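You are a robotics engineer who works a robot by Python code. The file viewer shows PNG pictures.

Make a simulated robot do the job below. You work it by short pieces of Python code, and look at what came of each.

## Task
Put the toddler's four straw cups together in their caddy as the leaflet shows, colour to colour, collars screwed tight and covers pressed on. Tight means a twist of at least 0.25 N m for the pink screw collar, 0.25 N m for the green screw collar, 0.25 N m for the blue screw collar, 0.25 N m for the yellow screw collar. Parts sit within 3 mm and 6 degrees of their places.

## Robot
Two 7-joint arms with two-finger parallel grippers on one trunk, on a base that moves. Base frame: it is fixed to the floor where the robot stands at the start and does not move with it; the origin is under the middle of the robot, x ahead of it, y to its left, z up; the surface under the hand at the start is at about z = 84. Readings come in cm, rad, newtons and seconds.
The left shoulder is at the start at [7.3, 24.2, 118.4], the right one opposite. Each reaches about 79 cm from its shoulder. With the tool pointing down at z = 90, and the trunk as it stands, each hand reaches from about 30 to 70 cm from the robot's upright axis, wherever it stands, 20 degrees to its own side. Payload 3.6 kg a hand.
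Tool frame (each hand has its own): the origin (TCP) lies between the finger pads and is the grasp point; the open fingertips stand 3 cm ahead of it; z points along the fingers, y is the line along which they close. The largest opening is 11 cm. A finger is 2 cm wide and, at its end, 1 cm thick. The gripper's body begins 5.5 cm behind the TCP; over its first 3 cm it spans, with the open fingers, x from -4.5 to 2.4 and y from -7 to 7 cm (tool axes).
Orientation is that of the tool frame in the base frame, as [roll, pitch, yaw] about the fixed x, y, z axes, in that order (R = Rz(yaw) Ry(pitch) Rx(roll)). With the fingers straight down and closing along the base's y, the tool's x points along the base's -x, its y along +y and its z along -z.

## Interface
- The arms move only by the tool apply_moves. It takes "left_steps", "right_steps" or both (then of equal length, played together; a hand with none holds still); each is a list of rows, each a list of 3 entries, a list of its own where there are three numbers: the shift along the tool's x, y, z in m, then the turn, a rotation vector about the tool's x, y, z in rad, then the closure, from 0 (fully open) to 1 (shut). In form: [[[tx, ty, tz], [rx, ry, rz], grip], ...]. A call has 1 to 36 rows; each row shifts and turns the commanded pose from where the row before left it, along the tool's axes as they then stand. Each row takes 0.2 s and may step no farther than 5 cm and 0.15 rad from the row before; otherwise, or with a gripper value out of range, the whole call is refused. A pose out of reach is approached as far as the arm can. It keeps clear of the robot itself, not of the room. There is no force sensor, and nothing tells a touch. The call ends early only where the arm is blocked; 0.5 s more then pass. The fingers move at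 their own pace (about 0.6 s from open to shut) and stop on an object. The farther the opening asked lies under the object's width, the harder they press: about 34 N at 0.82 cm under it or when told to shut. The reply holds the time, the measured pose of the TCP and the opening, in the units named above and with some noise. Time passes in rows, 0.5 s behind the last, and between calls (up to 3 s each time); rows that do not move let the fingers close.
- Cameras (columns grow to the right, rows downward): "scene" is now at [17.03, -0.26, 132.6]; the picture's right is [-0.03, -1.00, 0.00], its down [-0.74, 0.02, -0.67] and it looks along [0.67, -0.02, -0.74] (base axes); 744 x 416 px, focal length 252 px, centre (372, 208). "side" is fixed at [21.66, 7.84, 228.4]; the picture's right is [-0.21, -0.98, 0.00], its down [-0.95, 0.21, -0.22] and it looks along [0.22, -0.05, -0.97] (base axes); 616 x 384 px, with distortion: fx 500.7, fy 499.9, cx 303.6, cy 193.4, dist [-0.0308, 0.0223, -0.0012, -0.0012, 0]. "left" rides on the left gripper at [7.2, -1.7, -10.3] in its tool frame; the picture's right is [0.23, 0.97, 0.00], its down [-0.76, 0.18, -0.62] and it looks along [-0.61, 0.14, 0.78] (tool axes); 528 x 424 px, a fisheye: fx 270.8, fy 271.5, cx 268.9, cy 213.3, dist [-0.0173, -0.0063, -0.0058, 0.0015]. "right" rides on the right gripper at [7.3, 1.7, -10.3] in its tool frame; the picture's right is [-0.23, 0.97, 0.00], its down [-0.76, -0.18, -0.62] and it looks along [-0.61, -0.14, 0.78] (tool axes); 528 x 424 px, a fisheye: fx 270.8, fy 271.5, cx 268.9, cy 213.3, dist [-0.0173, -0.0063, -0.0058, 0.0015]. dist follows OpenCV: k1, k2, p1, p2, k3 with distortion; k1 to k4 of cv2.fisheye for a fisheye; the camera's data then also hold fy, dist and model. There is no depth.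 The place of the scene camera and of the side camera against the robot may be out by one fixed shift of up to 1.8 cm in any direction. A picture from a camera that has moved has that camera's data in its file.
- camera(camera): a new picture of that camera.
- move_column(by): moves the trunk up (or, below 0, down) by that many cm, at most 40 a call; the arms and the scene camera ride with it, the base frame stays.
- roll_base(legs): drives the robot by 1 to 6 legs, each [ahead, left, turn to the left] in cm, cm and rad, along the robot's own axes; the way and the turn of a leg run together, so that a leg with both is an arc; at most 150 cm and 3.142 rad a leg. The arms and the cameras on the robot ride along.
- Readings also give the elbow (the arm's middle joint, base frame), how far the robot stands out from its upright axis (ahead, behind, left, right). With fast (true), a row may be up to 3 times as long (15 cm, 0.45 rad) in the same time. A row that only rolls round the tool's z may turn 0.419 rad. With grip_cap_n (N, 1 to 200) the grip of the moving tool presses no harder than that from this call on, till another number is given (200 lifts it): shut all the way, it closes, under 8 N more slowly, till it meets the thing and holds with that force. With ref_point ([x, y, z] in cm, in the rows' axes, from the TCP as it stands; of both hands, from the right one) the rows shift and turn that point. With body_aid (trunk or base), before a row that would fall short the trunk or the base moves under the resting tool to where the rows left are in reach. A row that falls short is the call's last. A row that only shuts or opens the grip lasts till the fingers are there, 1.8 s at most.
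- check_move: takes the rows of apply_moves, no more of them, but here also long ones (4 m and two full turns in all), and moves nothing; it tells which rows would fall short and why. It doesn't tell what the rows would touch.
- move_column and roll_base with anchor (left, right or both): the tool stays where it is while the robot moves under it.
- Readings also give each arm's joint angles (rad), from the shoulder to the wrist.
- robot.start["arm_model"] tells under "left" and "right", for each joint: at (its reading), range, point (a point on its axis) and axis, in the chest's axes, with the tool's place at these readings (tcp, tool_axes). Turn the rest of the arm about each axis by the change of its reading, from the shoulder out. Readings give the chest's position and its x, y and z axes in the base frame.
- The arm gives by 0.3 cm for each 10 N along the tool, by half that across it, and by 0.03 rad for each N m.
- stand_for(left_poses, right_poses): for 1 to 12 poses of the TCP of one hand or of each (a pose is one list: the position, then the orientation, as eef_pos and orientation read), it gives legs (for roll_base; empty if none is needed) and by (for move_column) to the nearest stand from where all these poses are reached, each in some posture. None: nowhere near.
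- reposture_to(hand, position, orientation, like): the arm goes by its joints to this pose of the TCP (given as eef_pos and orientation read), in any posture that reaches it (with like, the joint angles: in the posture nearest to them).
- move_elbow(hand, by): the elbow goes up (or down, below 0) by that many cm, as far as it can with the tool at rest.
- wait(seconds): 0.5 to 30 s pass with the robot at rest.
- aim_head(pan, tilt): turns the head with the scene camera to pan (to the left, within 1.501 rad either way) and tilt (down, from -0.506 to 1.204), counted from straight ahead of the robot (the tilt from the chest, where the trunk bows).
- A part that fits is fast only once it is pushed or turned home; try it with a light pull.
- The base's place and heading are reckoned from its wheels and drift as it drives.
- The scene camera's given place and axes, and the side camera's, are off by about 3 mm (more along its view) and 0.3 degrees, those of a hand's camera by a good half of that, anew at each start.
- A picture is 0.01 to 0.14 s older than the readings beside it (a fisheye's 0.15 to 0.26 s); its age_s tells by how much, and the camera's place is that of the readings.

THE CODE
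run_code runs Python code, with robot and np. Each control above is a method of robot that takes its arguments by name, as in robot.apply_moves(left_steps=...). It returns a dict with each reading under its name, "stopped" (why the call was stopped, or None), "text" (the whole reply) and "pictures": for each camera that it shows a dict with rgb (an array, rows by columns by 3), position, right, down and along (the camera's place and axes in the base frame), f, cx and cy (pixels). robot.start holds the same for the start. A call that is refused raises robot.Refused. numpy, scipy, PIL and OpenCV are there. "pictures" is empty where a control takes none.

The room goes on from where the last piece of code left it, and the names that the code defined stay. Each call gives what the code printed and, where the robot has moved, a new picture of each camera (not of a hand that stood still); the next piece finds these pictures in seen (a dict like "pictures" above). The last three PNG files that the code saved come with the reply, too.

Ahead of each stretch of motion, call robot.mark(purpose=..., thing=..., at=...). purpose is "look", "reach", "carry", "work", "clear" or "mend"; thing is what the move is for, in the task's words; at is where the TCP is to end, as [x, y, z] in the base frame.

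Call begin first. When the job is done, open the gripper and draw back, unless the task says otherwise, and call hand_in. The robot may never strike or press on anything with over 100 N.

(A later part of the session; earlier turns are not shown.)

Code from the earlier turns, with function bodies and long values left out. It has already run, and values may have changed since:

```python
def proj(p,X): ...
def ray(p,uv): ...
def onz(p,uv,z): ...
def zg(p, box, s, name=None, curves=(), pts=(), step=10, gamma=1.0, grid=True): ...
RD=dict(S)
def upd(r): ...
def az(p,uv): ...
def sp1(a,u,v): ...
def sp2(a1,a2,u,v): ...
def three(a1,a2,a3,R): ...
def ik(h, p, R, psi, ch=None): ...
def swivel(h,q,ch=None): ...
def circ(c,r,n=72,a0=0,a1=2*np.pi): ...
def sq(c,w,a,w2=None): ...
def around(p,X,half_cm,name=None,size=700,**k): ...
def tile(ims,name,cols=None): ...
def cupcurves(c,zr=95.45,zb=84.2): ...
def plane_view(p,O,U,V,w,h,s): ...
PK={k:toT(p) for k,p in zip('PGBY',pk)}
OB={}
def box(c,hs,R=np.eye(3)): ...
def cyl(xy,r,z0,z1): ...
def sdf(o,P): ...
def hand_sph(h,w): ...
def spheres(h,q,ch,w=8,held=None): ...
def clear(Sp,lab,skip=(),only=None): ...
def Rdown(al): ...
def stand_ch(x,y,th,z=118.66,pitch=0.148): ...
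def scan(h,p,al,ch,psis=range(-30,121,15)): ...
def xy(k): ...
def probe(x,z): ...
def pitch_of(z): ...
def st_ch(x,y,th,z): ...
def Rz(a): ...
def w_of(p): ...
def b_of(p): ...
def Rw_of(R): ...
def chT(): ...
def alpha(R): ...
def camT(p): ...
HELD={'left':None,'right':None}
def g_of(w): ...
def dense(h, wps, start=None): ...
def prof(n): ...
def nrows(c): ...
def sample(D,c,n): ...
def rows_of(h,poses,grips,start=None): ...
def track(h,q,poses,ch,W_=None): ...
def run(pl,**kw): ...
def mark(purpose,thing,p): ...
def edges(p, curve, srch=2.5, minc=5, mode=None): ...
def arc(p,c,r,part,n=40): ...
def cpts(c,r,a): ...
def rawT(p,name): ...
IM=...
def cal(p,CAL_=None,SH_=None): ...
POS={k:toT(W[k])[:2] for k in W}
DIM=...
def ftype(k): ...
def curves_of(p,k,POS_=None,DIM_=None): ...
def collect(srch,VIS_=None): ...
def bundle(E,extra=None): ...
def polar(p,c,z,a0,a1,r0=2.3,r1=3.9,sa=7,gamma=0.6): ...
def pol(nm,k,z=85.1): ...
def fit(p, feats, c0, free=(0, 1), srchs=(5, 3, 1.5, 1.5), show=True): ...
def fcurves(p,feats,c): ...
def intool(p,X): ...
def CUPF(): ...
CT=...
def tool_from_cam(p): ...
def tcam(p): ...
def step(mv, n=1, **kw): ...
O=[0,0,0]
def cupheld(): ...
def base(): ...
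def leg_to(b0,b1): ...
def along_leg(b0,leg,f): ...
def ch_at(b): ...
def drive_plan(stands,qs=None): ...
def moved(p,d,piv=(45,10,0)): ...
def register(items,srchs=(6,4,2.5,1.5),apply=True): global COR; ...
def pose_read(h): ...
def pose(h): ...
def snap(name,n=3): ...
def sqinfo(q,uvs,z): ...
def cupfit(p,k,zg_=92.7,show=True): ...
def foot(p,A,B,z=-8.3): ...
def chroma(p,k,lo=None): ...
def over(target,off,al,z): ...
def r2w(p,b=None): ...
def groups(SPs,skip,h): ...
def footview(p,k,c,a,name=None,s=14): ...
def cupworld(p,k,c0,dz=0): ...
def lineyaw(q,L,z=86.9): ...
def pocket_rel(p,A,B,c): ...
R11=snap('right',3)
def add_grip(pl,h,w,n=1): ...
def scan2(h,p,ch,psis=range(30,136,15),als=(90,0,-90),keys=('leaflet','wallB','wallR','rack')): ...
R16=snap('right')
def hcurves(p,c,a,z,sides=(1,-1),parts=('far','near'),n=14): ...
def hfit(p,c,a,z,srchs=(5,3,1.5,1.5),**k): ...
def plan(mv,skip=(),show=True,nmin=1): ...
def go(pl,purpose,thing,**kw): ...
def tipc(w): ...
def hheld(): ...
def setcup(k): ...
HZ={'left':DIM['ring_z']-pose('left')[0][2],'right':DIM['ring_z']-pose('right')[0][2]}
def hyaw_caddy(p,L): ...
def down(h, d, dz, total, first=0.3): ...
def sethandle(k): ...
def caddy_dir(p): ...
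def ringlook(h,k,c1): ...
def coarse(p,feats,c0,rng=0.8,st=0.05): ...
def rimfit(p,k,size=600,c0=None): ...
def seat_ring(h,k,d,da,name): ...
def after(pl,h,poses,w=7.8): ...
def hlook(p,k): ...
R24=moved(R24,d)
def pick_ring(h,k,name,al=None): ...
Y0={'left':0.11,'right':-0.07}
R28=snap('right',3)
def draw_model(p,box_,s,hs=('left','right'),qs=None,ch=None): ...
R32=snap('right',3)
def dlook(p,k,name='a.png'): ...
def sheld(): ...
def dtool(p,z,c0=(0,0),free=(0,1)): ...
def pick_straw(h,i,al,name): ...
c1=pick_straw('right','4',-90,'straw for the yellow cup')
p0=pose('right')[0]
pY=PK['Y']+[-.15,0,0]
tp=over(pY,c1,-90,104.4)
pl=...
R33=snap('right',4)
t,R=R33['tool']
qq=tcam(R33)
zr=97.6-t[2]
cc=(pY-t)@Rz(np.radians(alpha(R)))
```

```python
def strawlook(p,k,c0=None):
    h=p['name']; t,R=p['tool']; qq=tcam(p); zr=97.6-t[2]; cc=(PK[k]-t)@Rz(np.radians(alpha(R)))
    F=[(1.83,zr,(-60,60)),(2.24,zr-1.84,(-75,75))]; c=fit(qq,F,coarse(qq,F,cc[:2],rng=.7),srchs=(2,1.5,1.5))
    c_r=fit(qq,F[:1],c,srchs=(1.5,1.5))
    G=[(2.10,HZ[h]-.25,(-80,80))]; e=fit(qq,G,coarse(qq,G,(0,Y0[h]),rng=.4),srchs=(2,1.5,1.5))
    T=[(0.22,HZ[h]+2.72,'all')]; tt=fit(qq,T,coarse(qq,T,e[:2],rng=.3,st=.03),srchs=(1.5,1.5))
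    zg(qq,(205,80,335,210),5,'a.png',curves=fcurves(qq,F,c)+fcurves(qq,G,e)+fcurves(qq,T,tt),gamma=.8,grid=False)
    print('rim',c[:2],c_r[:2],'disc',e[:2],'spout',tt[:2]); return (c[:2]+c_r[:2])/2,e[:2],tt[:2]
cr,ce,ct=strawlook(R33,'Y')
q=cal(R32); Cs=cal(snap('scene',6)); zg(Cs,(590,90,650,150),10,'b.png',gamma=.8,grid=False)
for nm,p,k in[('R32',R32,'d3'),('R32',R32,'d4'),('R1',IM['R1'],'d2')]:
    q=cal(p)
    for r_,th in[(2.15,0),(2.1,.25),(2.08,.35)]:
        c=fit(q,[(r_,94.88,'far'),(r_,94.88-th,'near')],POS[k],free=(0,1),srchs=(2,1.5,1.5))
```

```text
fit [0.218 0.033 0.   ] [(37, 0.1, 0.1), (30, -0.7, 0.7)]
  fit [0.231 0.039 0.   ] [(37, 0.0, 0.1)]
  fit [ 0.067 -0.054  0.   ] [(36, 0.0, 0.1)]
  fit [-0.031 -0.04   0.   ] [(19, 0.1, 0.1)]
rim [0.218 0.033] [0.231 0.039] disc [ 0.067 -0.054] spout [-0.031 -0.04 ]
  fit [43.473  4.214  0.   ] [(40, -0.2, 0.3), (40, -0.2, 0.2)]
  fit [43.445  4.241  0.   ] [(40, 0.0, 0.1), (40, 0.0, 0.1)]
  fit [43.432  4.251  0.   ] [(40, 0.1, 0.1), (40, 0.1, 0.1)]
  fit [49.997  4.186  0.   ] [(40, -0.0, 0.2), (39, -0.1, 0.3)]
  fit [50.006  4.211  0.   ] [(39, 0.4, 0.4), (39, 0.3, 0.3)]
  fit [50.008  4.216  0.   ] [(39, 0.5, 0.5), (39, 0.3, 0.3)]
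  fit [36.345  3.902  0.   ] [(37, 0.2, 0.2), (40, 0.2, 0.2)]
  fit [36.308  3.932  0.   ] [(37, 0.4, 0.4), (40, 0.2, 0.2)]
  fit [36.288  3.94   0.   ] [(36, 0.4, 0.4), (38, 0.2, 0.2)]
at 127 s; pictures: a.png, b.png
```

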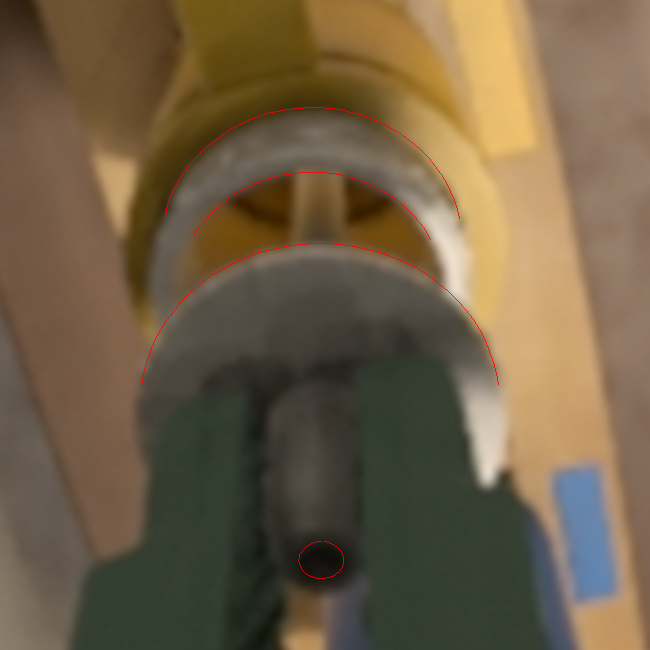

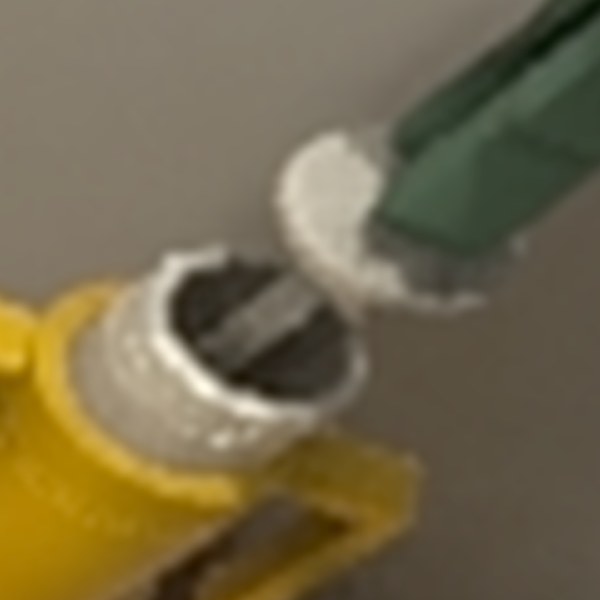

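```python
mark('carry','straw for the yellow cup',[pY[0],pY[1],101.3])
r=step({'right':[([.19,-.085,.5],O,None)]+[([0,0,x],O,None) for x in(.9,.8,.5,.3,.2)]})
R34=snap('right',4); Cs=cal(snap('scene',6)); tile([zg(tcam(R34),(205,80,335,210),5,gamma=.8,grid=False),zg(Cs,(585,95,645,155),10.8,gamma=.8,grid=False)],'a.png')
```

```text
right at [ 68.978  -3.557 101.243] al -89.8 moved [ 0.101 -0.291 -3.164] tilt [-0.21  0.1 ] w 1.06 q [1.11, 1.222, -1.173, 1.346, -2.251, 1.731, 1.709]
at 128 s; pictures: scene, right, side, a.png
```

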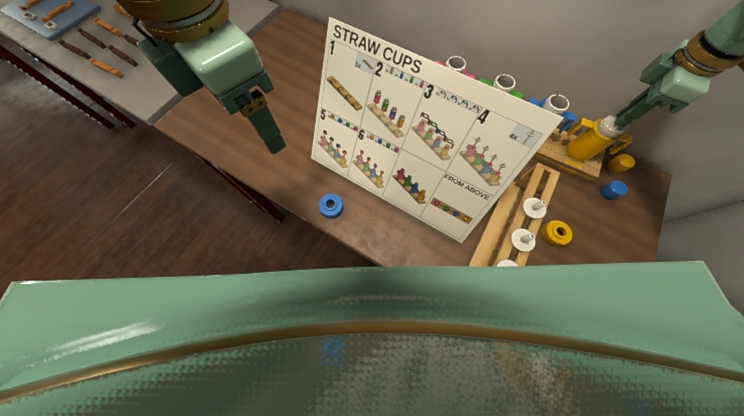

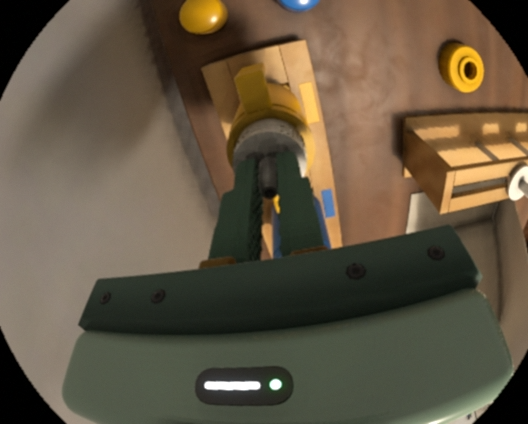

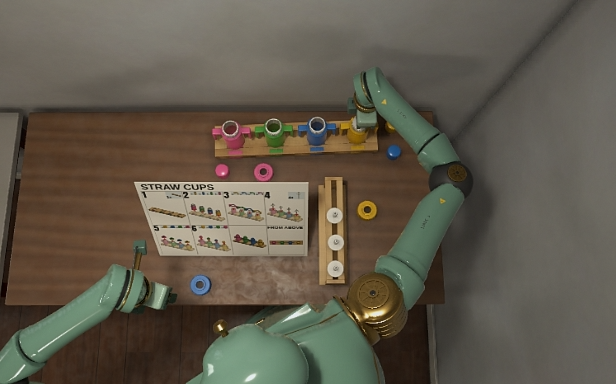

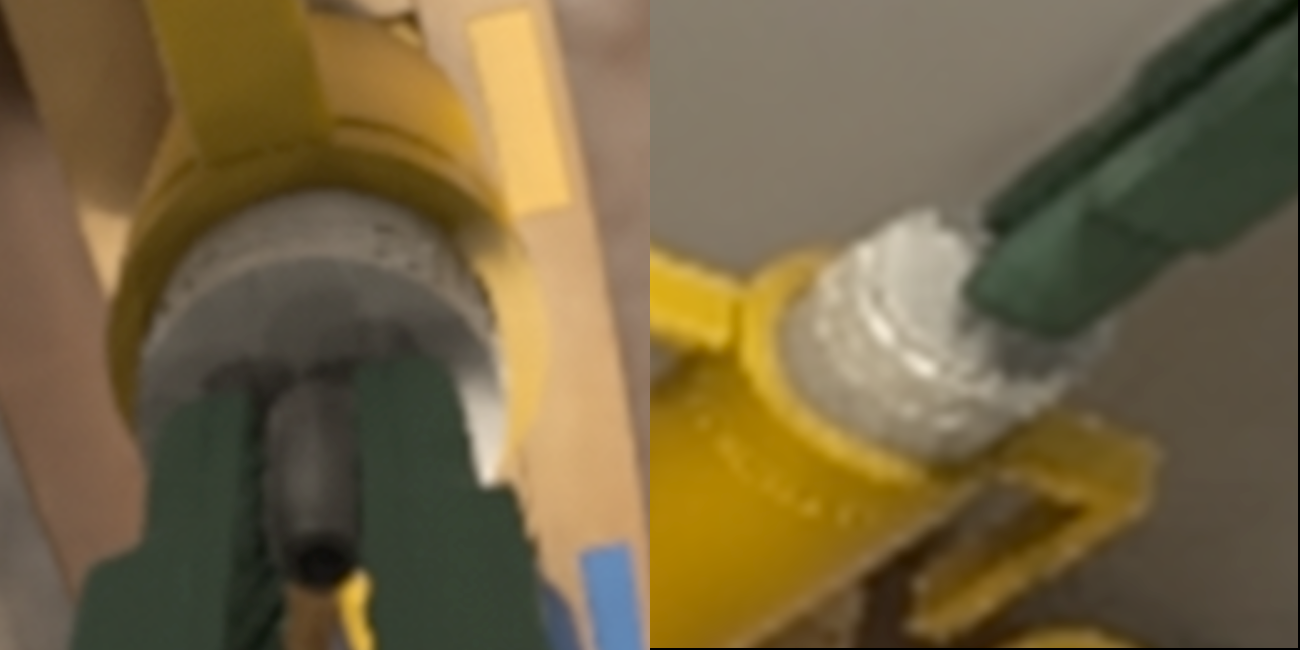

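```python
mark('clear','straw for the yellow cup',list(POS['d3'])+[103.5])
r=step({'right':[(O,O,3.8)]}); HELD['right']=None
def setstraw(k): OB['neck'+k]=cyl(PK[k],2.15,94,97.9); OB['spout'+k]=cyl(PK[k],.6,97,100.7)
setstraw('Y')
def seatlook(p,k):
    h=p['name']; t,R=p['tool']; qq=tcam(p); zr=97.6-t[2]
    G=[(2.10,zr,(-80,80))]; T=[(0.22,zr+2.97,'all')]; F=[(2.2,zr-1.84,(-70,70))]
    tt=fit(qq,T,coarse(qq,T,(0,Y0[h]),rng=.4,st=.03),srchs=(1.5,1.5),show=False); e=fit(qq,G,tt,srchs=(1.5,1.5),show=False); c=fit(qq,F,coarse(qq,F,e,rng=.3),srchs=(1.5,1.5),show=False)
    print('spout',tt[:2],'disc',e[:2],'neck/ring',c[:2],'world',t+Rz(np.radians(alpha(R)))@tt)
    return zg(qq,(205,90,335,220),5,curves=fcurves(qq,F,c)+fcurves(qq,G,e)+fcurves(qq,T,tt),gamma=.8,grid=False)
R35=snap('right',4); Cs=cal(snap('scene',6)); tile([seatlook(R35,'Y'),zg(Cs,(585,95,645,155),10.8,gamma=.8,grid=False)],'a.png')
p0=pose('right')[0]; c3=POS['d3']
pl=plan({'right':dict(w=[([p0[0],p0[1],106.5],None,2.5,.8),([c3[0]+4,c3[1]-2,106],-90,4),(list(c3)+[103.5],-90)])})
after(pl,'right',[(np.r_[c3,z],Rdown(-90)) for z in list(np.linspace(103.5,98.2,4))+list(np.linspace(100,112.5,6))],w=3.6)
```

```text
right at [ 68.943  -3.587 101.186] al -89.8 moved [-0.036 -0.03  -0.057] tilt [-0.22  0.12] w 3.82 q [1.108, 1.223, -1.173, 1.347, -2.25, 1.73, 1.71]
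spout [ 0.098 -0.021] disc [0.017 0.001] neck/ring [ 0.003 -0.055] world [ 68.922  -3.685 101.186]
  right 11 rows (halves): upper:  | hand: leaflet 2.5@22, wallB 4.2@3 | finger: neckY 0.7@1, spoutY 1.1@2, cupY 2.9@1
   q end [ 0.98  1.46 -1.22  2.45 -2.38  1.72  2.61] margin j4 0.06 sw [91, 93, 89, 86, 85, 86, 86] miss 0.00
  arm to arm 34.9 | check: every row is in reach
  then [ 1.19  1.49 -1.06  2.49 -2.2   2.01  2.47] margin j4 0.02 sw 94 upper: leaflet 4.2@4 | hand: leaflet 2.5@1, s3 6.0@4 | finger: d3 0.3@4, rack 1.0@4, s3 1.3@4
at 129 s; pictures: scene, right, side, a.png
```

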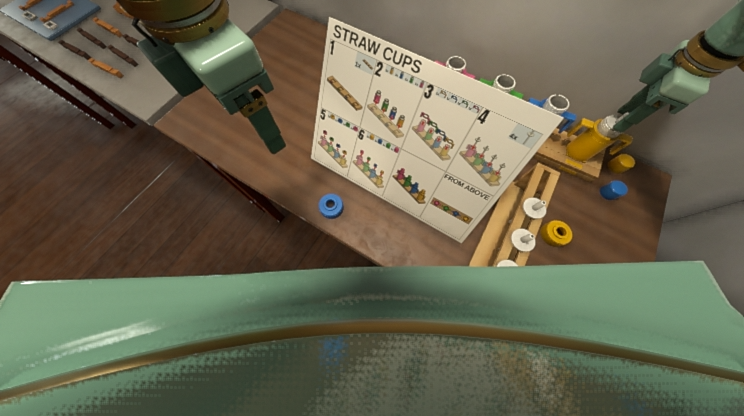

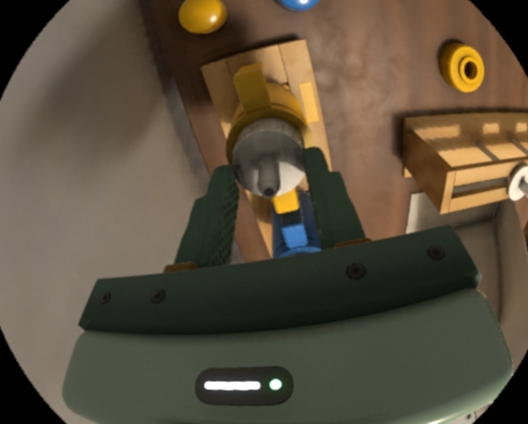

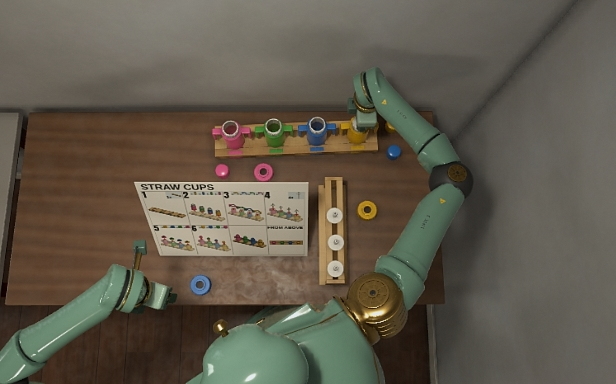

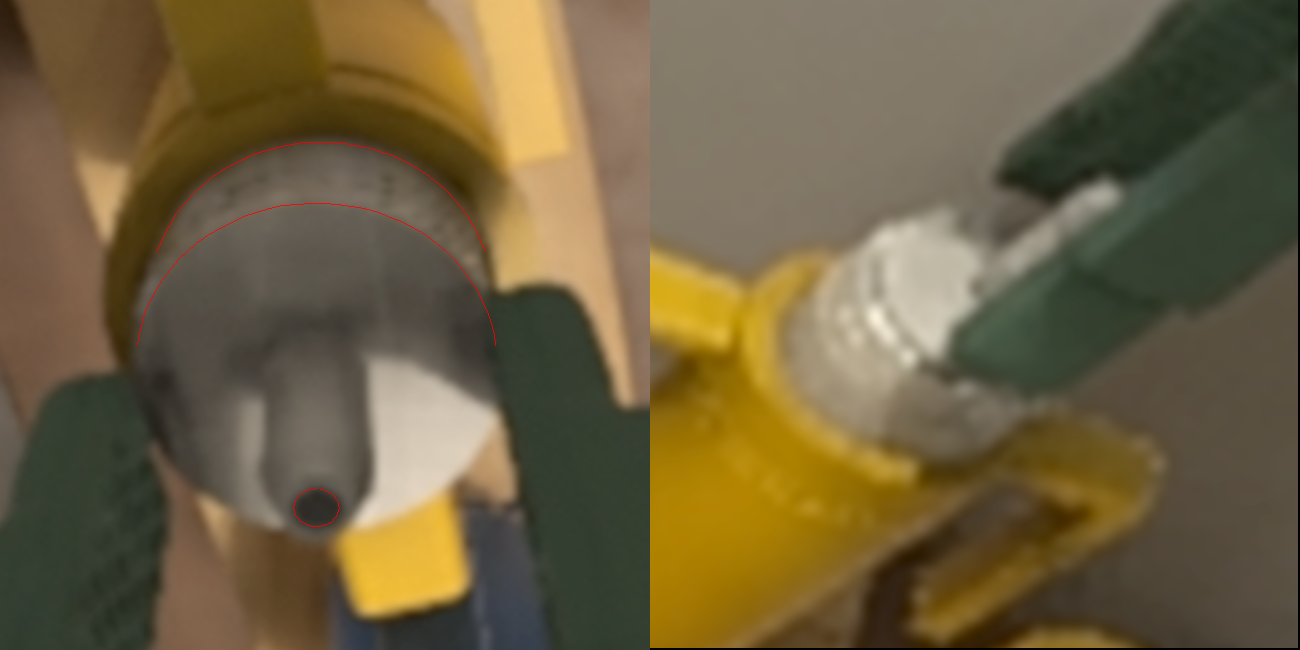

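```python
def wallc(x,y): return [np.array([[x,y,z] for z in np.linspace(0,150,40)]),np.array([[x,yy,0] for yy in np.linspace(y,y+40,20)]),np.array([[xx,y,0] for xx in np.linspace(x,x-40,20)])]
Wc=wallc(80.2,-43.5)
tile([zg(cal(R28),(280,0,400,90),6,gamma=.5,curves=Wc,step=10),zg(cal(R24),(400,160,528,256),5.6,gamma=.6,curves=Wc),zg(cal(R16),(400,0,500,75),7.2,gamma=.6,curves=Wc),zg(cal(R11),(420,140,528,220),6.7,gamma=.6,curves=Wc)],'a.png',2)
```

```text
at 129 s; pictures: a.png
```

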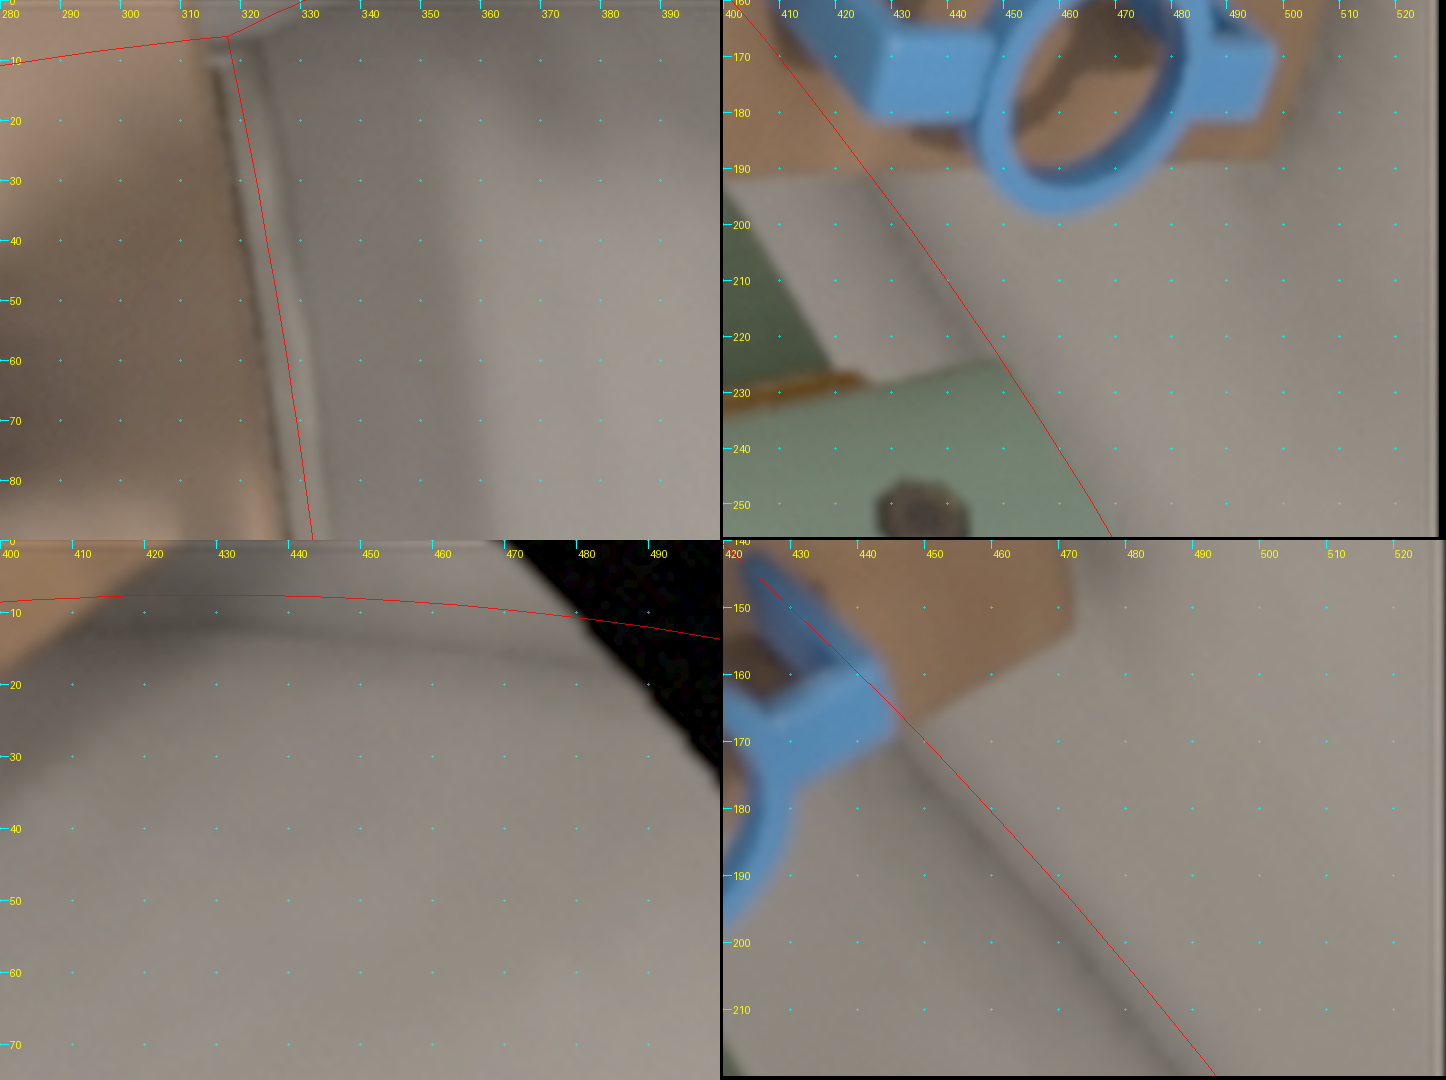

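```python
R16c=moved(cal(R16),np.array([.192,.899,np.radians(.98)])); R11c=moved(cal(R11),np.array([.15,.33,np.radians(.35)]))
LN=[(R16c,[(428,12),(455,14.5),(475,17)]),(R11c,[(450,176),(468,194),(486,217)]),(cal(R24),[(424,196),(441,218)]),(cal(IM['S0']),[(440,154.5),(500,86),(577,0)]),(cal(IM['C0']),[(532,230),(610,134),(685,40)])]
A=[];b=[]
for p,uvs in LN:
    for uv in uvs:
        d=ray(p,np.array(uv,float)); n=np.array([-d[1],d[0]])/np.hypot(d[0],d[1]); A.append(n); b.append(n@p['position'][:2])
x=np.linalg.lstsq(np.array(A),np.array(b),rcond=None)[0]; print('corner',x,np.array(A)@x-b)
for z in(6,8,10): print(z,onz(cal(R28),np.array([[322.5,7.],[315,7.3],[334,85]]),z).round(1).tolist())
# camera housing of the right hand, seen by the scene and side cameras
Sd=cal(snap('side',4)); t,R=pose('right')
for nm,p in(('side',Sd),):
    for uv in[]: pass
Cs=cal(snap('scene',4)); tl,Rl=pose('left')
def rings(t,z): return [circ(t+[0,0,z],r_) for r_ in(9,10)]
tile([around(Sd,t+R@[8,2,-11],5,size=600,curves=rings(t,11.3),gamma=.8,grid=False),around(Sd,tl+Rl@[8,-2,-11],5,size=600,curves=rings(tl,11.3),gamma=.8,grid=False)],'a.png')
p=Sd; print(proj(p,tl+Rl@CT['left'][0]))
```

```text
corner [ 79.761 -43.392] [-0.336  0.026  0.093  0.01  -0.322 -0.19   0.917  0.588  0.122 -0.175 -0.088 -0.432 -0.122 -0.136]
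6 [[79.2, -44.0, 6.0], [79.4, -41.3, 6.0], [48.1, -43.4, 6.0]]
8 [[79.1, -43.6, 8.0], [79.3, -40.9, 8.0], [48.6, -43.0, 8.0]]
10 [[79.0, -43.2, 10.0], [79.1, -40.6, 10.0], [49.1, -42.6, 10.0]]
[138.672 252.113]
at 129 s; pictures: a.png
```

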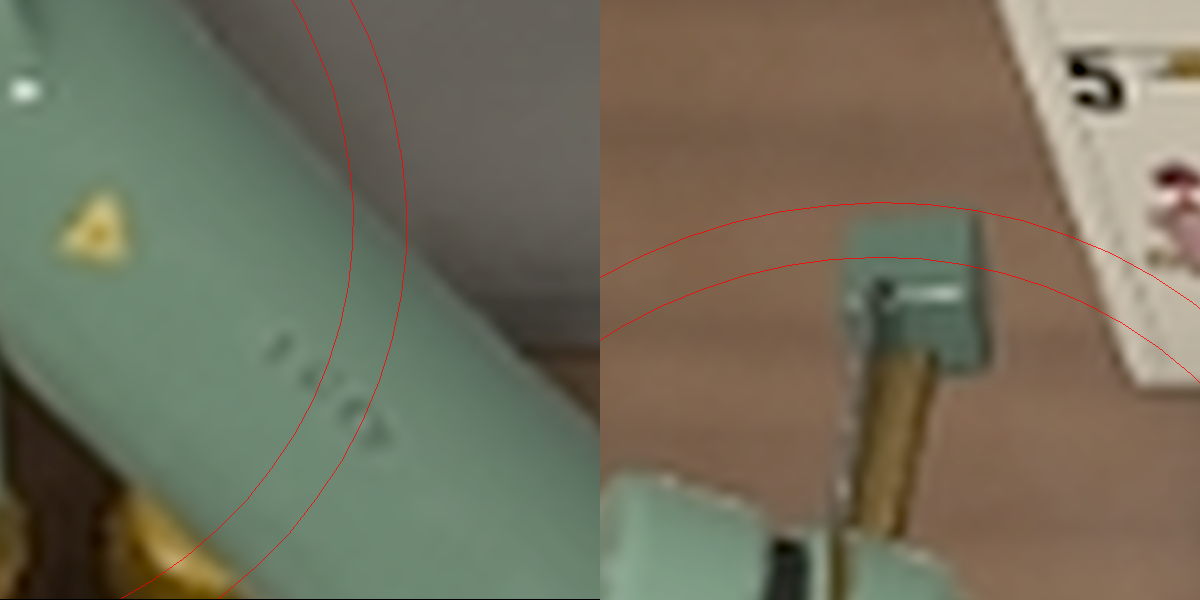

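```python
OB['wallB']=box([89.5,0,100],[10,200,200])
def hand_sph(h,w):
    s=1 if h=='right' else -1; L=[]
    for sy in(1,-1):
        for z in np.arange(-5.5,2.6,1.0):
            t=0.5 if z>0 else 0.8
            for x in(-0.5,0.5): L.append([x,sy*(w/2+t),z,t])
    for x in(-1,1):
        for y in np.linspace(-5.5,5.5,7):
            for z in(-7,-9.5): L.append([x,y,z,1.6])
    for y in np.linspace(-2,2,7):
        for z in(-8,-10.5): L.append([-3,y,z,1.6])
    L+=[[0,0,-12.5,4.1],[8.0,1.9*s,-11.3,1.8],[5.5,1.2*s,-12.5,1.3]]
    return np.array(L)
p0=pose('right')[0]; pkR=r2w([38,-13,117]); print(pkR)
pl=plan({'right':dict(w=[([p0[0],p0[1],107],None,3,.8),([57,7,118],-60,7),(pkR,-10)],g=7.6,at=.3)})
legs=drive_plan([(2.8,16.5,-41)],qs={'right':pl['right']['qs'][-1]})
```

```text
[ 41.515  26.915 117.   ]
  right 15 rows (halves): upper: wallB 5.6@3 | hand: wallB 3.4@3 | finger: neckY 0.8@1, spoutY 1.1@2, cupY 2.9@1
   q end [ 1.56  0.6  -1.29  2.04 -2.34  2.28  1.35] margin j4 0.43 sw [91, 95, 100, 101, 101, 100] miss 0.00
  arm to arm 13.0 | check: every row is in reach
left (7.38, 'leaflet', 'finger') at [ 2.813 16.614] -25 | end (10.75, 'leaflet', 'finger') [ 35.818   4.821 116.755] -91
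right (4.59, 'wallR', 'upper') at [ 2.808 16.538] -36 | end (4.6, 'wallR', 'upper') [ 22.95  -18.241 117.   ] -84
most forward 2.8 [[ 0.241 -0.48  -1.296]]
at 129 s; pictures: scene, side
```

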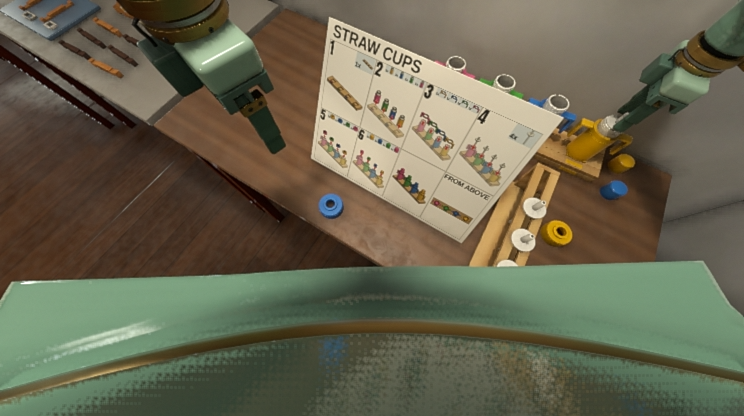

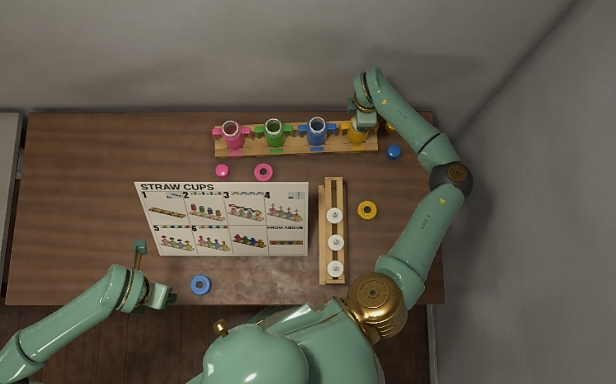

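```python
import inspect
print(pl['right']['ok'], pl['right']['poses'][-1][0], len(pl['right']['rows']))
r=go(pl,'clear','straw for the yellow cup')
legs=drive_plan([(2.8,16.5,-41)])
```

```text
True [ 41.515  26.915 117.   ] 15
right at [ 41.731  27.069 116.94 ] al -10.3 err [ 0.216  0.154 -0.06 ] [-0.08 -0.41 -0.27] w 7.62 q [1.562, 0.597, -1.292, 2.037, -2.353, 2.285, 1.358] sw 101
left (7.39, 'leaflet', 'finger') at [ 2.813 16.614] -25 | end (10.75, 'leaflet', 'finger') [ 35.815   4.83  116.767] -91
right (4.69, 'wallR', 'upper') at [ 2.808 16.538] -36 | end (4.69, 'wallR', 'upper') [ 23.174 -18.241 117.046] -85
most forward 2.8 [[ 0.241 -0.48  -1.296]]
at 133 s; pictures: scene, right, side
```

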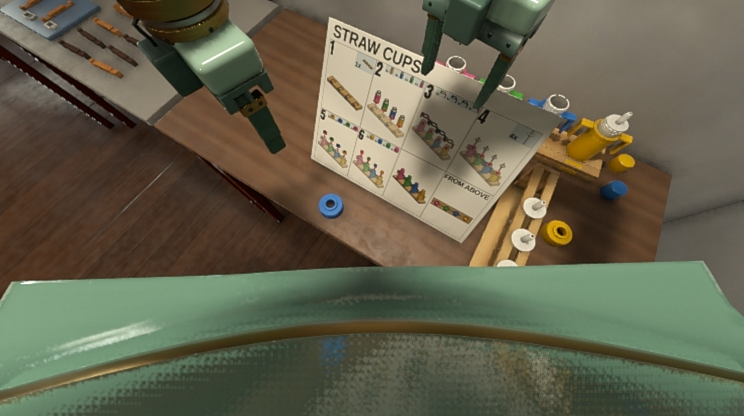

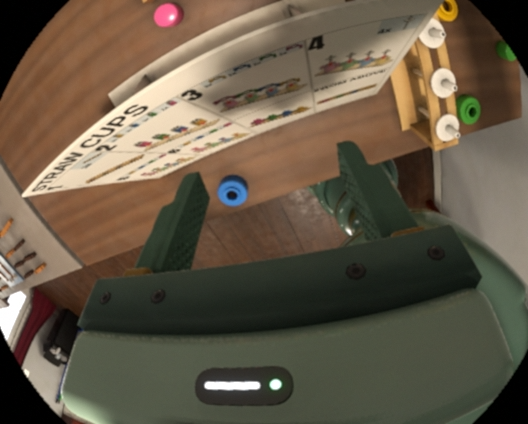

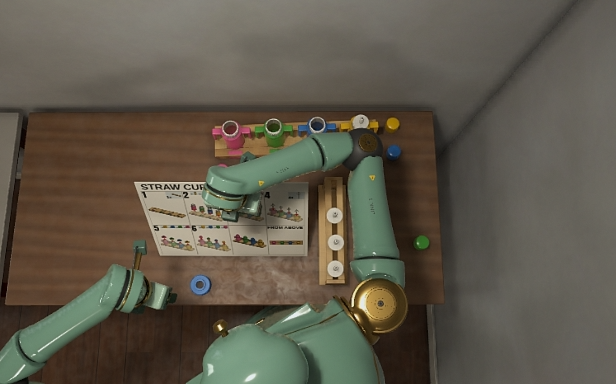

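```python
mark('reach','straw for the pink cup',[35.8,4.8,116.8])
r=upd(robot.roll_base(legs=legs)); print(r['stopped'], base(), np.degrees(base()[2]))
pL=snap('left',3); pR=snap('right',3)
from PIL import Image
Image.fromarray(np.concatenate([pL['rgb'],pR['rgb']],1).astype(np.uint8)).save('a.png')
d=register([(pL,'d1 d2 d3 colY'),(pR,'colG covG')],srchs=(8,5,3,2,1.5),apply=False)
```

```text
None [ 3.374 16.468 -0.739] -42.337237957537646
drift [-0.035  0.613] deg 0.90 [('d1', 0.3), ('d2', 0.3), ('d3', 0.3), ('colY', 0.3), ('colY', 0.4), ('colG', 0.8), ('colG', 0.8), ('covG', 0.7)]
at 136 s; pictures: scene, right, left, side, a.png
```

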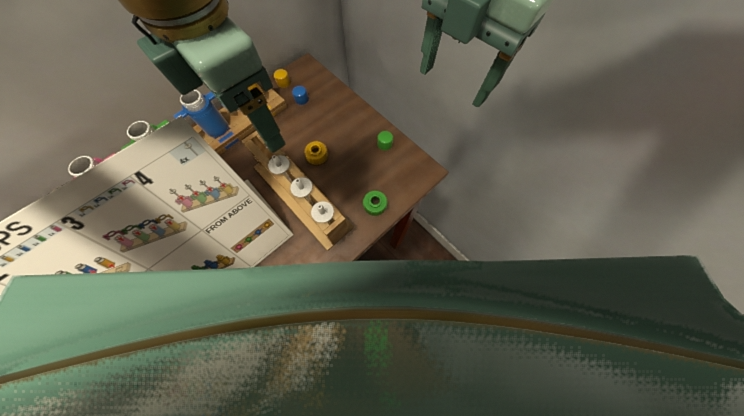

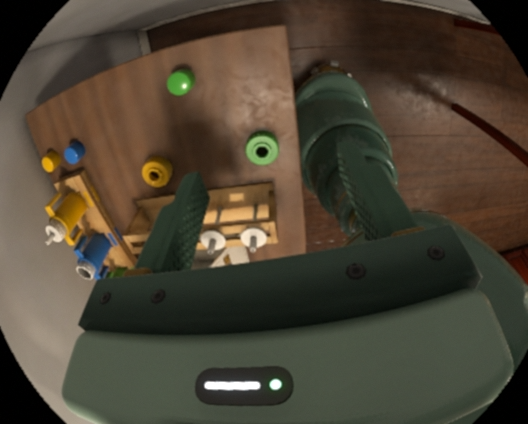

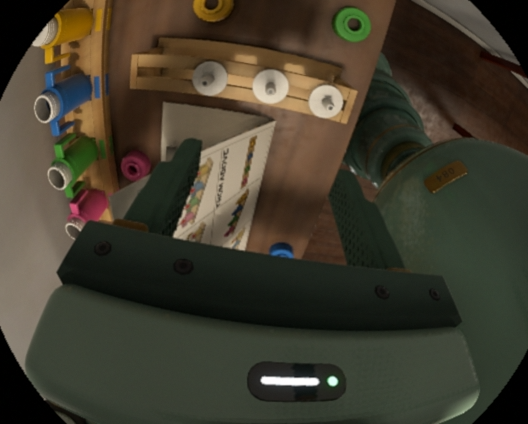

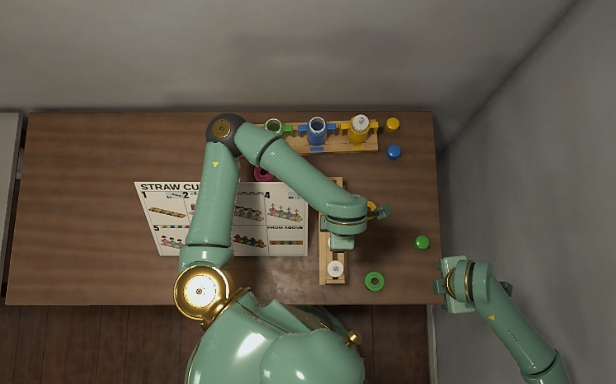

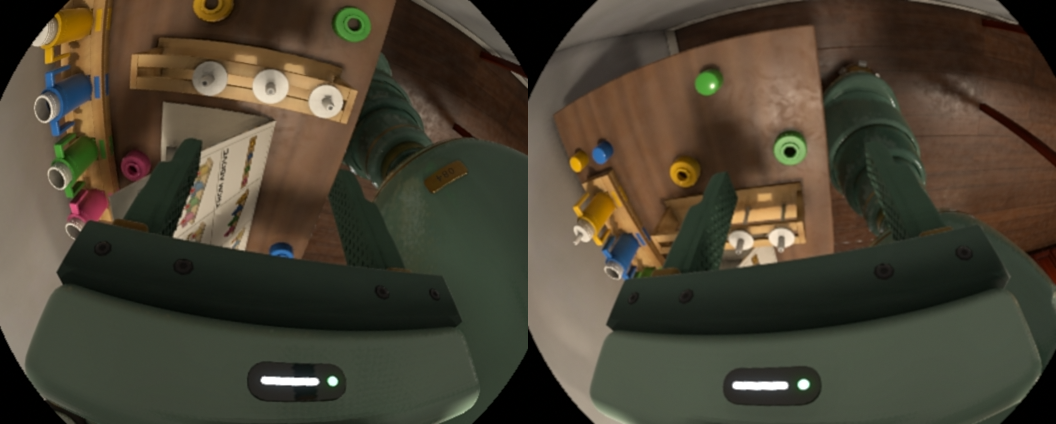

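```python
d=register([(pL,'d1 d2 d3 colY'),(pR,'colG covG')],srchs=(8,5,3,2,1.5))
print(base(),np.degrees(base()[2]), pose('left')[0], alpha(pose('left')[1]), RD['left_joint angles'], chT())
c=POS['d3']
pl=plan({'left':dict(w=[(list(c+[-.11,0])+[108],-90,3),(list(c+[-.11,0])+[103.5],-90,0,.6)],g=3.6)})
# look ahead: grasp, lift, carry to pink
def P_(x,y,z,al): return (np.array([x,y,z],float),Rdown(al))
```

```text
drift [-0.035  0.613] deg 0.90 [('d1', 0.3), ('d2', 0.3), ('d3', 0.3), ('colY', 0.3), ('colY', 0.4), ('colG', 0.8), ('colG', 0.8), ('covG', 0.7)]
COR [-0.095 -0.119  0.011]
[ 3.242 16.427 -0.723] -41.438373365041045 [ 36.248   4.568 116.794] -91.24457302857506 [1.653, 0.696, -1.384, 2.269, -2.159, 2.122, -0.01] (array([  4.665,  14.494, 130.33 ]), array([[ 0.745,  0.665,  0.048],
       [-0.664,  0.747, -0.042],
       [-0.064, -0.001,  0.998]]))
  left 8 rows (halves): upper:  | hand: leaflet 3.8@16 | finger: s3 3.2@16, s2 4.9@16, d3 5.6@16
   q end [ 1.4   0.81 -1.56  2.09 -2.37  1.83 -0.14] margin j4 0.25 sw [94, 94, 94, 93, 93, 92, 92, 92, 92] miss 0.00
  arm to arm 13.1 | check: every row is in reach
at 136 s; pictures: scene, side
```

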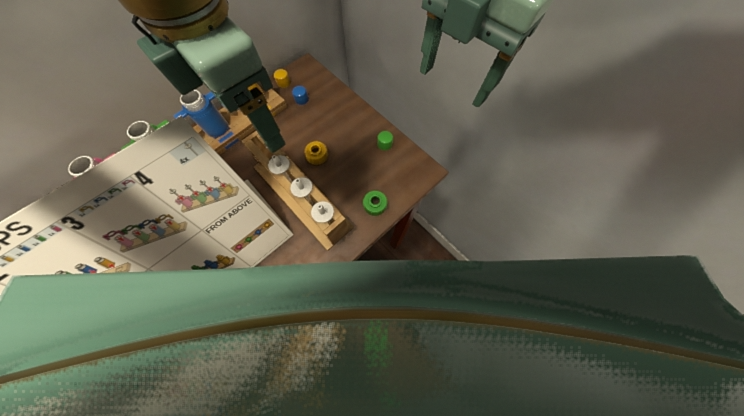

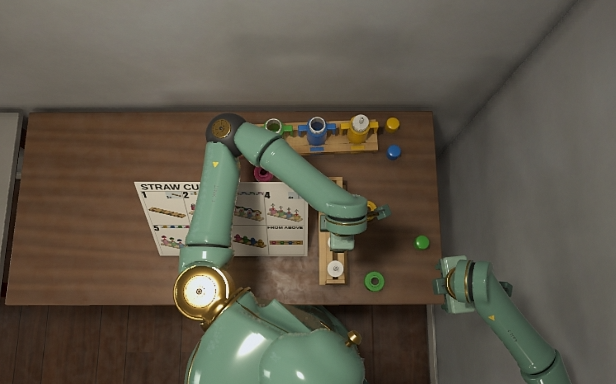

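```python
def seg(pts,n=6):
    out=[]
    for a,b in zip(pts[:-1],pts[1:]):
        a=np.array(a,float); b=np.array(b,float)
        for f in np.linspace(0,1,n+1)[1:]:
            x=a+(b-a)*f; out.append((x[:3],Rdown(x[3])))
    return out
c=POS['d3']
after(pl,'left',seg([list(c)+[103.5,-90],list(c)+[98.3,-90]]),3.6)
after(pl,'left',seg([list(c)+[103.5,-90],list(c)+[110,-90],[58,6,115,-90],[66,18,115,-90],[67.8,32.5,114,-90],[67.8,32.5,101.2,-90]]),3.6)
for al in(-70,-110): after(pl,'left',seg([list(c)+[103.5,-90],list(c)+[110,-90],[58,6,115,-90],[66,18,115,al],[67.8,32.5,114,al],[67.8,32.5,101.2,al]]),3.6)
```

```text
then [ 1.29  0.79 -1.6   2.02 -2.44  1.73 -0.12] margin j5 0.43 sw 93 upper: leaflet 4.3@6 | hand: leaflet 2.5@6 | finger: d3 0.4@6, rack 1.1@6, s3 1.3@5
  then [ 1.56  1.48 -1.81  1.56 -2.01  1.49 -1.19] margin j4 0.40 sw 77 upper:  | hand: leaflet 4.1@1, wallB 4.6@30 | finger: neckP 0.7@30, cupP 2.5@30, hP 2.8@30
  then [ 1.52  1.48 -1.76  1.56 -2.02  1.5  -0.84] margin j4 0.40 sw 77 upper:  | hand: leaflet 4.1@1, wallB 4.6@24 | finger: neckP 0.7@30, cupP 2.4@30, hP 2.7@30
  then [ 1.61  1.47 -1.86  1.56 -2.    1.49 -1.53] margin j4 0.40 sw 77 upper:  | hand: leaflet 4.1@1, wallB 4.6@27 | finger: neckP 0.7@30, cupP 2.5@30, hP 2.6@30
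at 136 s; pictures: none, as the robot has not moved
```

```python
r=go(pl,'reach','straw for the pink cup')
p=snap('left',3); c0=POS['d3'].copy(); print(dlook(p,'d3'),c0)
```

```text
left at [ 43.348   4.161 103.35 ] al -89.7 err [-0.075  0.014 -0.15 ] [0.14 0.01 0.25] w 3.6 q [1.401, 0.808, -1.564, 2.086, -2.365, 1.827, -0.131] sw 93
  fit [43.408  4.098  0.   ] [(40, -0.1, 0.3)]
[43.408  4.098] [43.533  4.147]
at 138 s; pictures: scene, left, side, a.png
```

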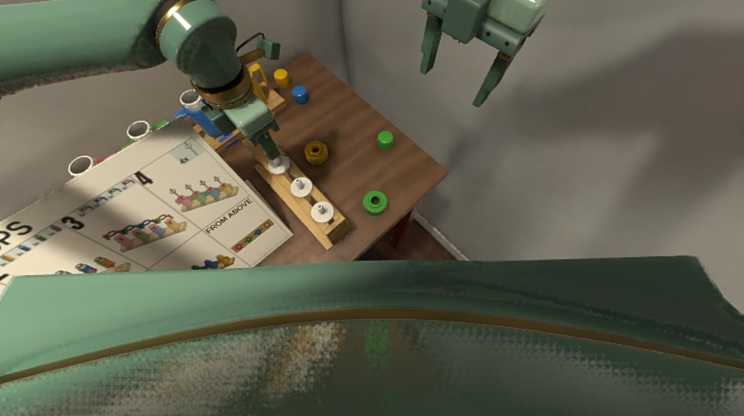

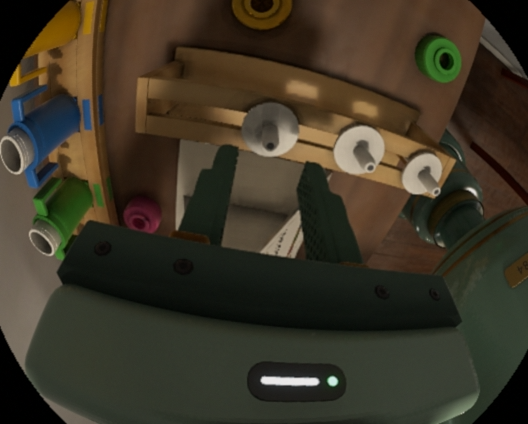

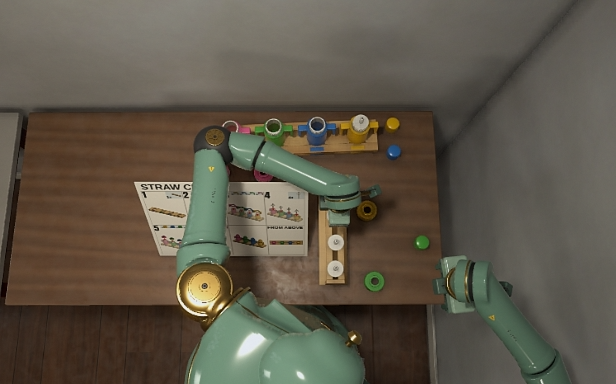

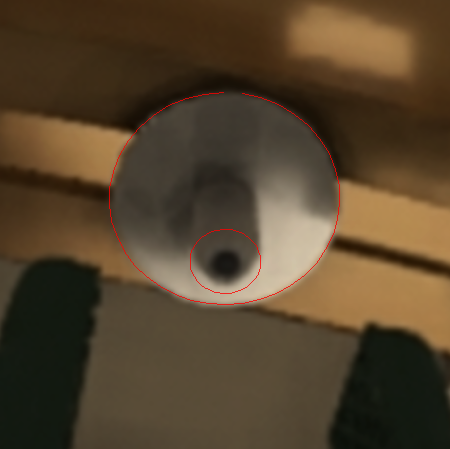

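```python
off=pick_straw('left','3',-90,'straw for the pink cup'); print(off,HZ)
```

```text
left 5 rows (halves): upper: leaflet 4.4@10 | hand: leaflet 2.6@10 | finger: rack 1.1@10, d2 2.2@10, s2 3.2@10
   q end [ 1.3   0.79 -1.6   2.03 -2.44  1.72 -0.11] margin j5 0.43 sw [92, 92, 92, 92, 92, 92] miss 0.00
  arm to arm 19.3 | check: every row is in reach
left at [43.3    4.128 98.481] al -90.3 err [0.002 0.03  0.181] [ 0.14  0.09 -0.26] w 1.03 q [1.302, 0.787, -1.604, 2.025, -2.429, 1.728, -0.113] sw 92
  fit [0.052 0.14  0.   ] [(39, -0.0, 0.2)]
[0.052 0.14  0.   ] {'left': np.float64(-3.6010501240336907), 'right': np.float64(-3.473375241121147)}
at 140 s; pictures: scene, left, side, a.png
```

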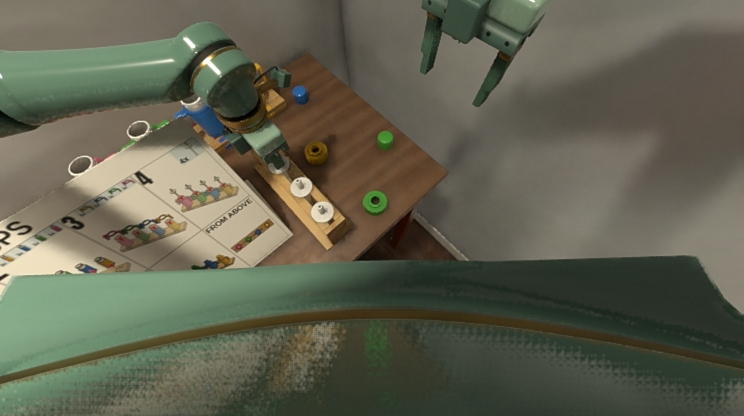

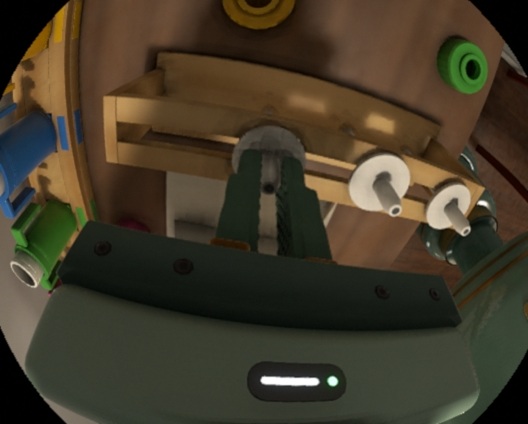

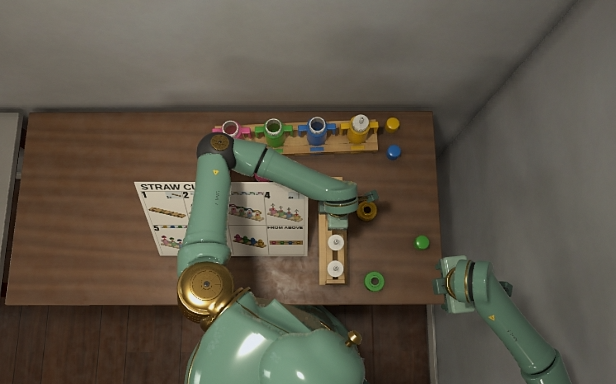

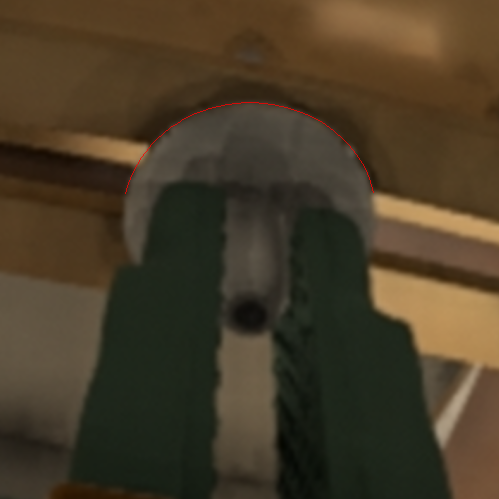

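```python
h='left'; p0=pose(h)[0]; tg=over(PK['P'],off,-90,113)
pl=plan({h:dict(w=[([p0[0],p0[1],111.5],-90,2.5,.8),([58.5,5,113.5],-90,7),([63,29,114],-90,6),([tg[0],tg[1],113.5],-90,2,.8),([tg[0],tg[1],104.5],-90,0,.5)])},skip=('neckP','cupP','hP','rack'))
for ps,R in pl[h]['poses']: print(ps.round(1),end=' ')
```

```text
left 20 rows (halves): upper: leaflet 4.6@1 | hand: leaflet 2.7@1, wallB 4.7@33 | finger: d2 3.6@1, s2 4.6@1, leaflet 5.7@13 | held: table 2.1@1, d2 2.7@1, s2 4.3@2
   q end [ 1.6   1.51 -1.74  1.6  -2.07  1.63 -1.24] margin j4 0.40 sw [92, 92, 90, 92, 85, 81] miss 0.00
  arm to arm 18.3 | check: every row is in reach
[43.3  4.1 99.4] [ 43.3   4.1 101.2] [ 43.3   4.1 103.9] [ 43.3   4.1 107.6] [ 44.1   4.2 111.1] [ 48.3   4.4 112.2] [ 52.8   4.7 112.8] [ 56.9   6.5 113.3] [ 59.4  10.2 113.6] [ 60.3  14.6 113.7] [ 61.1  19.1 113.8] [ 62.   23.6 113.9] [ 63.2  27.7 113.9] [ 65.4  30.8 113.7] [ 67.5  32.5 112.5] [ 67.7  32.6 110.2] [ 67.7  32.6 107.9] [ 67.7  32.6 106.2] [ 67.7  32.6 105.1] [ 67.7  32.6 104.5]
at 140 s; pictures: scene, side
```

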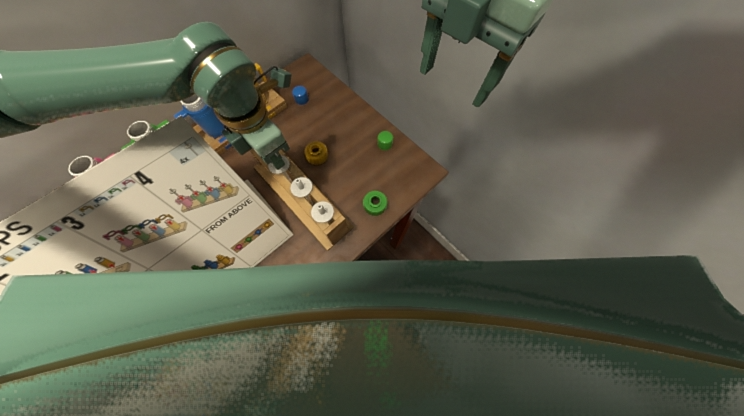

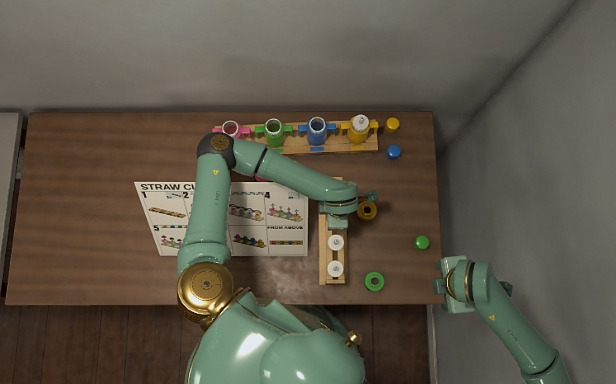

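```python
r=go(pl,'carry','straw for the pink cup')
p=snap('left',3); rim,disc,sp=strawlook(p,'P'); sh=rim-(disc+sp)/2; print('shift',sh, 'rim world', p['tool'][0]+Rz(np.radians(alpha(p['tool'][1])))@np.r_[rim,0])
```

```text
left at [ 67.66   32.765 104.317] al -90.0 err [ 0.     0.163 -0.183] [-0.2  -0.12  0.04] w 1.03 q [1.522, 1.511, -1.67, 1.6, -2.066, 1.62, -1.236] sw 81
  fit [ 0.322 -0.057  0.   ] [(37, 0.2, 0.2), (34, -0.5, 0.6)]
  fit [ 0.334 -0.035  0.   ] [(37, -0.0, 0.1)]
  fit [0.05  0.152 0.   ] [(39, 0.0, 0.4)]
  fit [-0.056  0.314  0.   ] [(20, 0.1, 0.2)]
rim [ 0.322 -0.057] [ 0.334 -0.035] disc [0.05  0.152] spout [-0.056  0.314]
shift [ 0.331 -0.279] rim world [ 67.615  32.437 104.317]
at 145 s; pictures: scene, left, side, a.png
```

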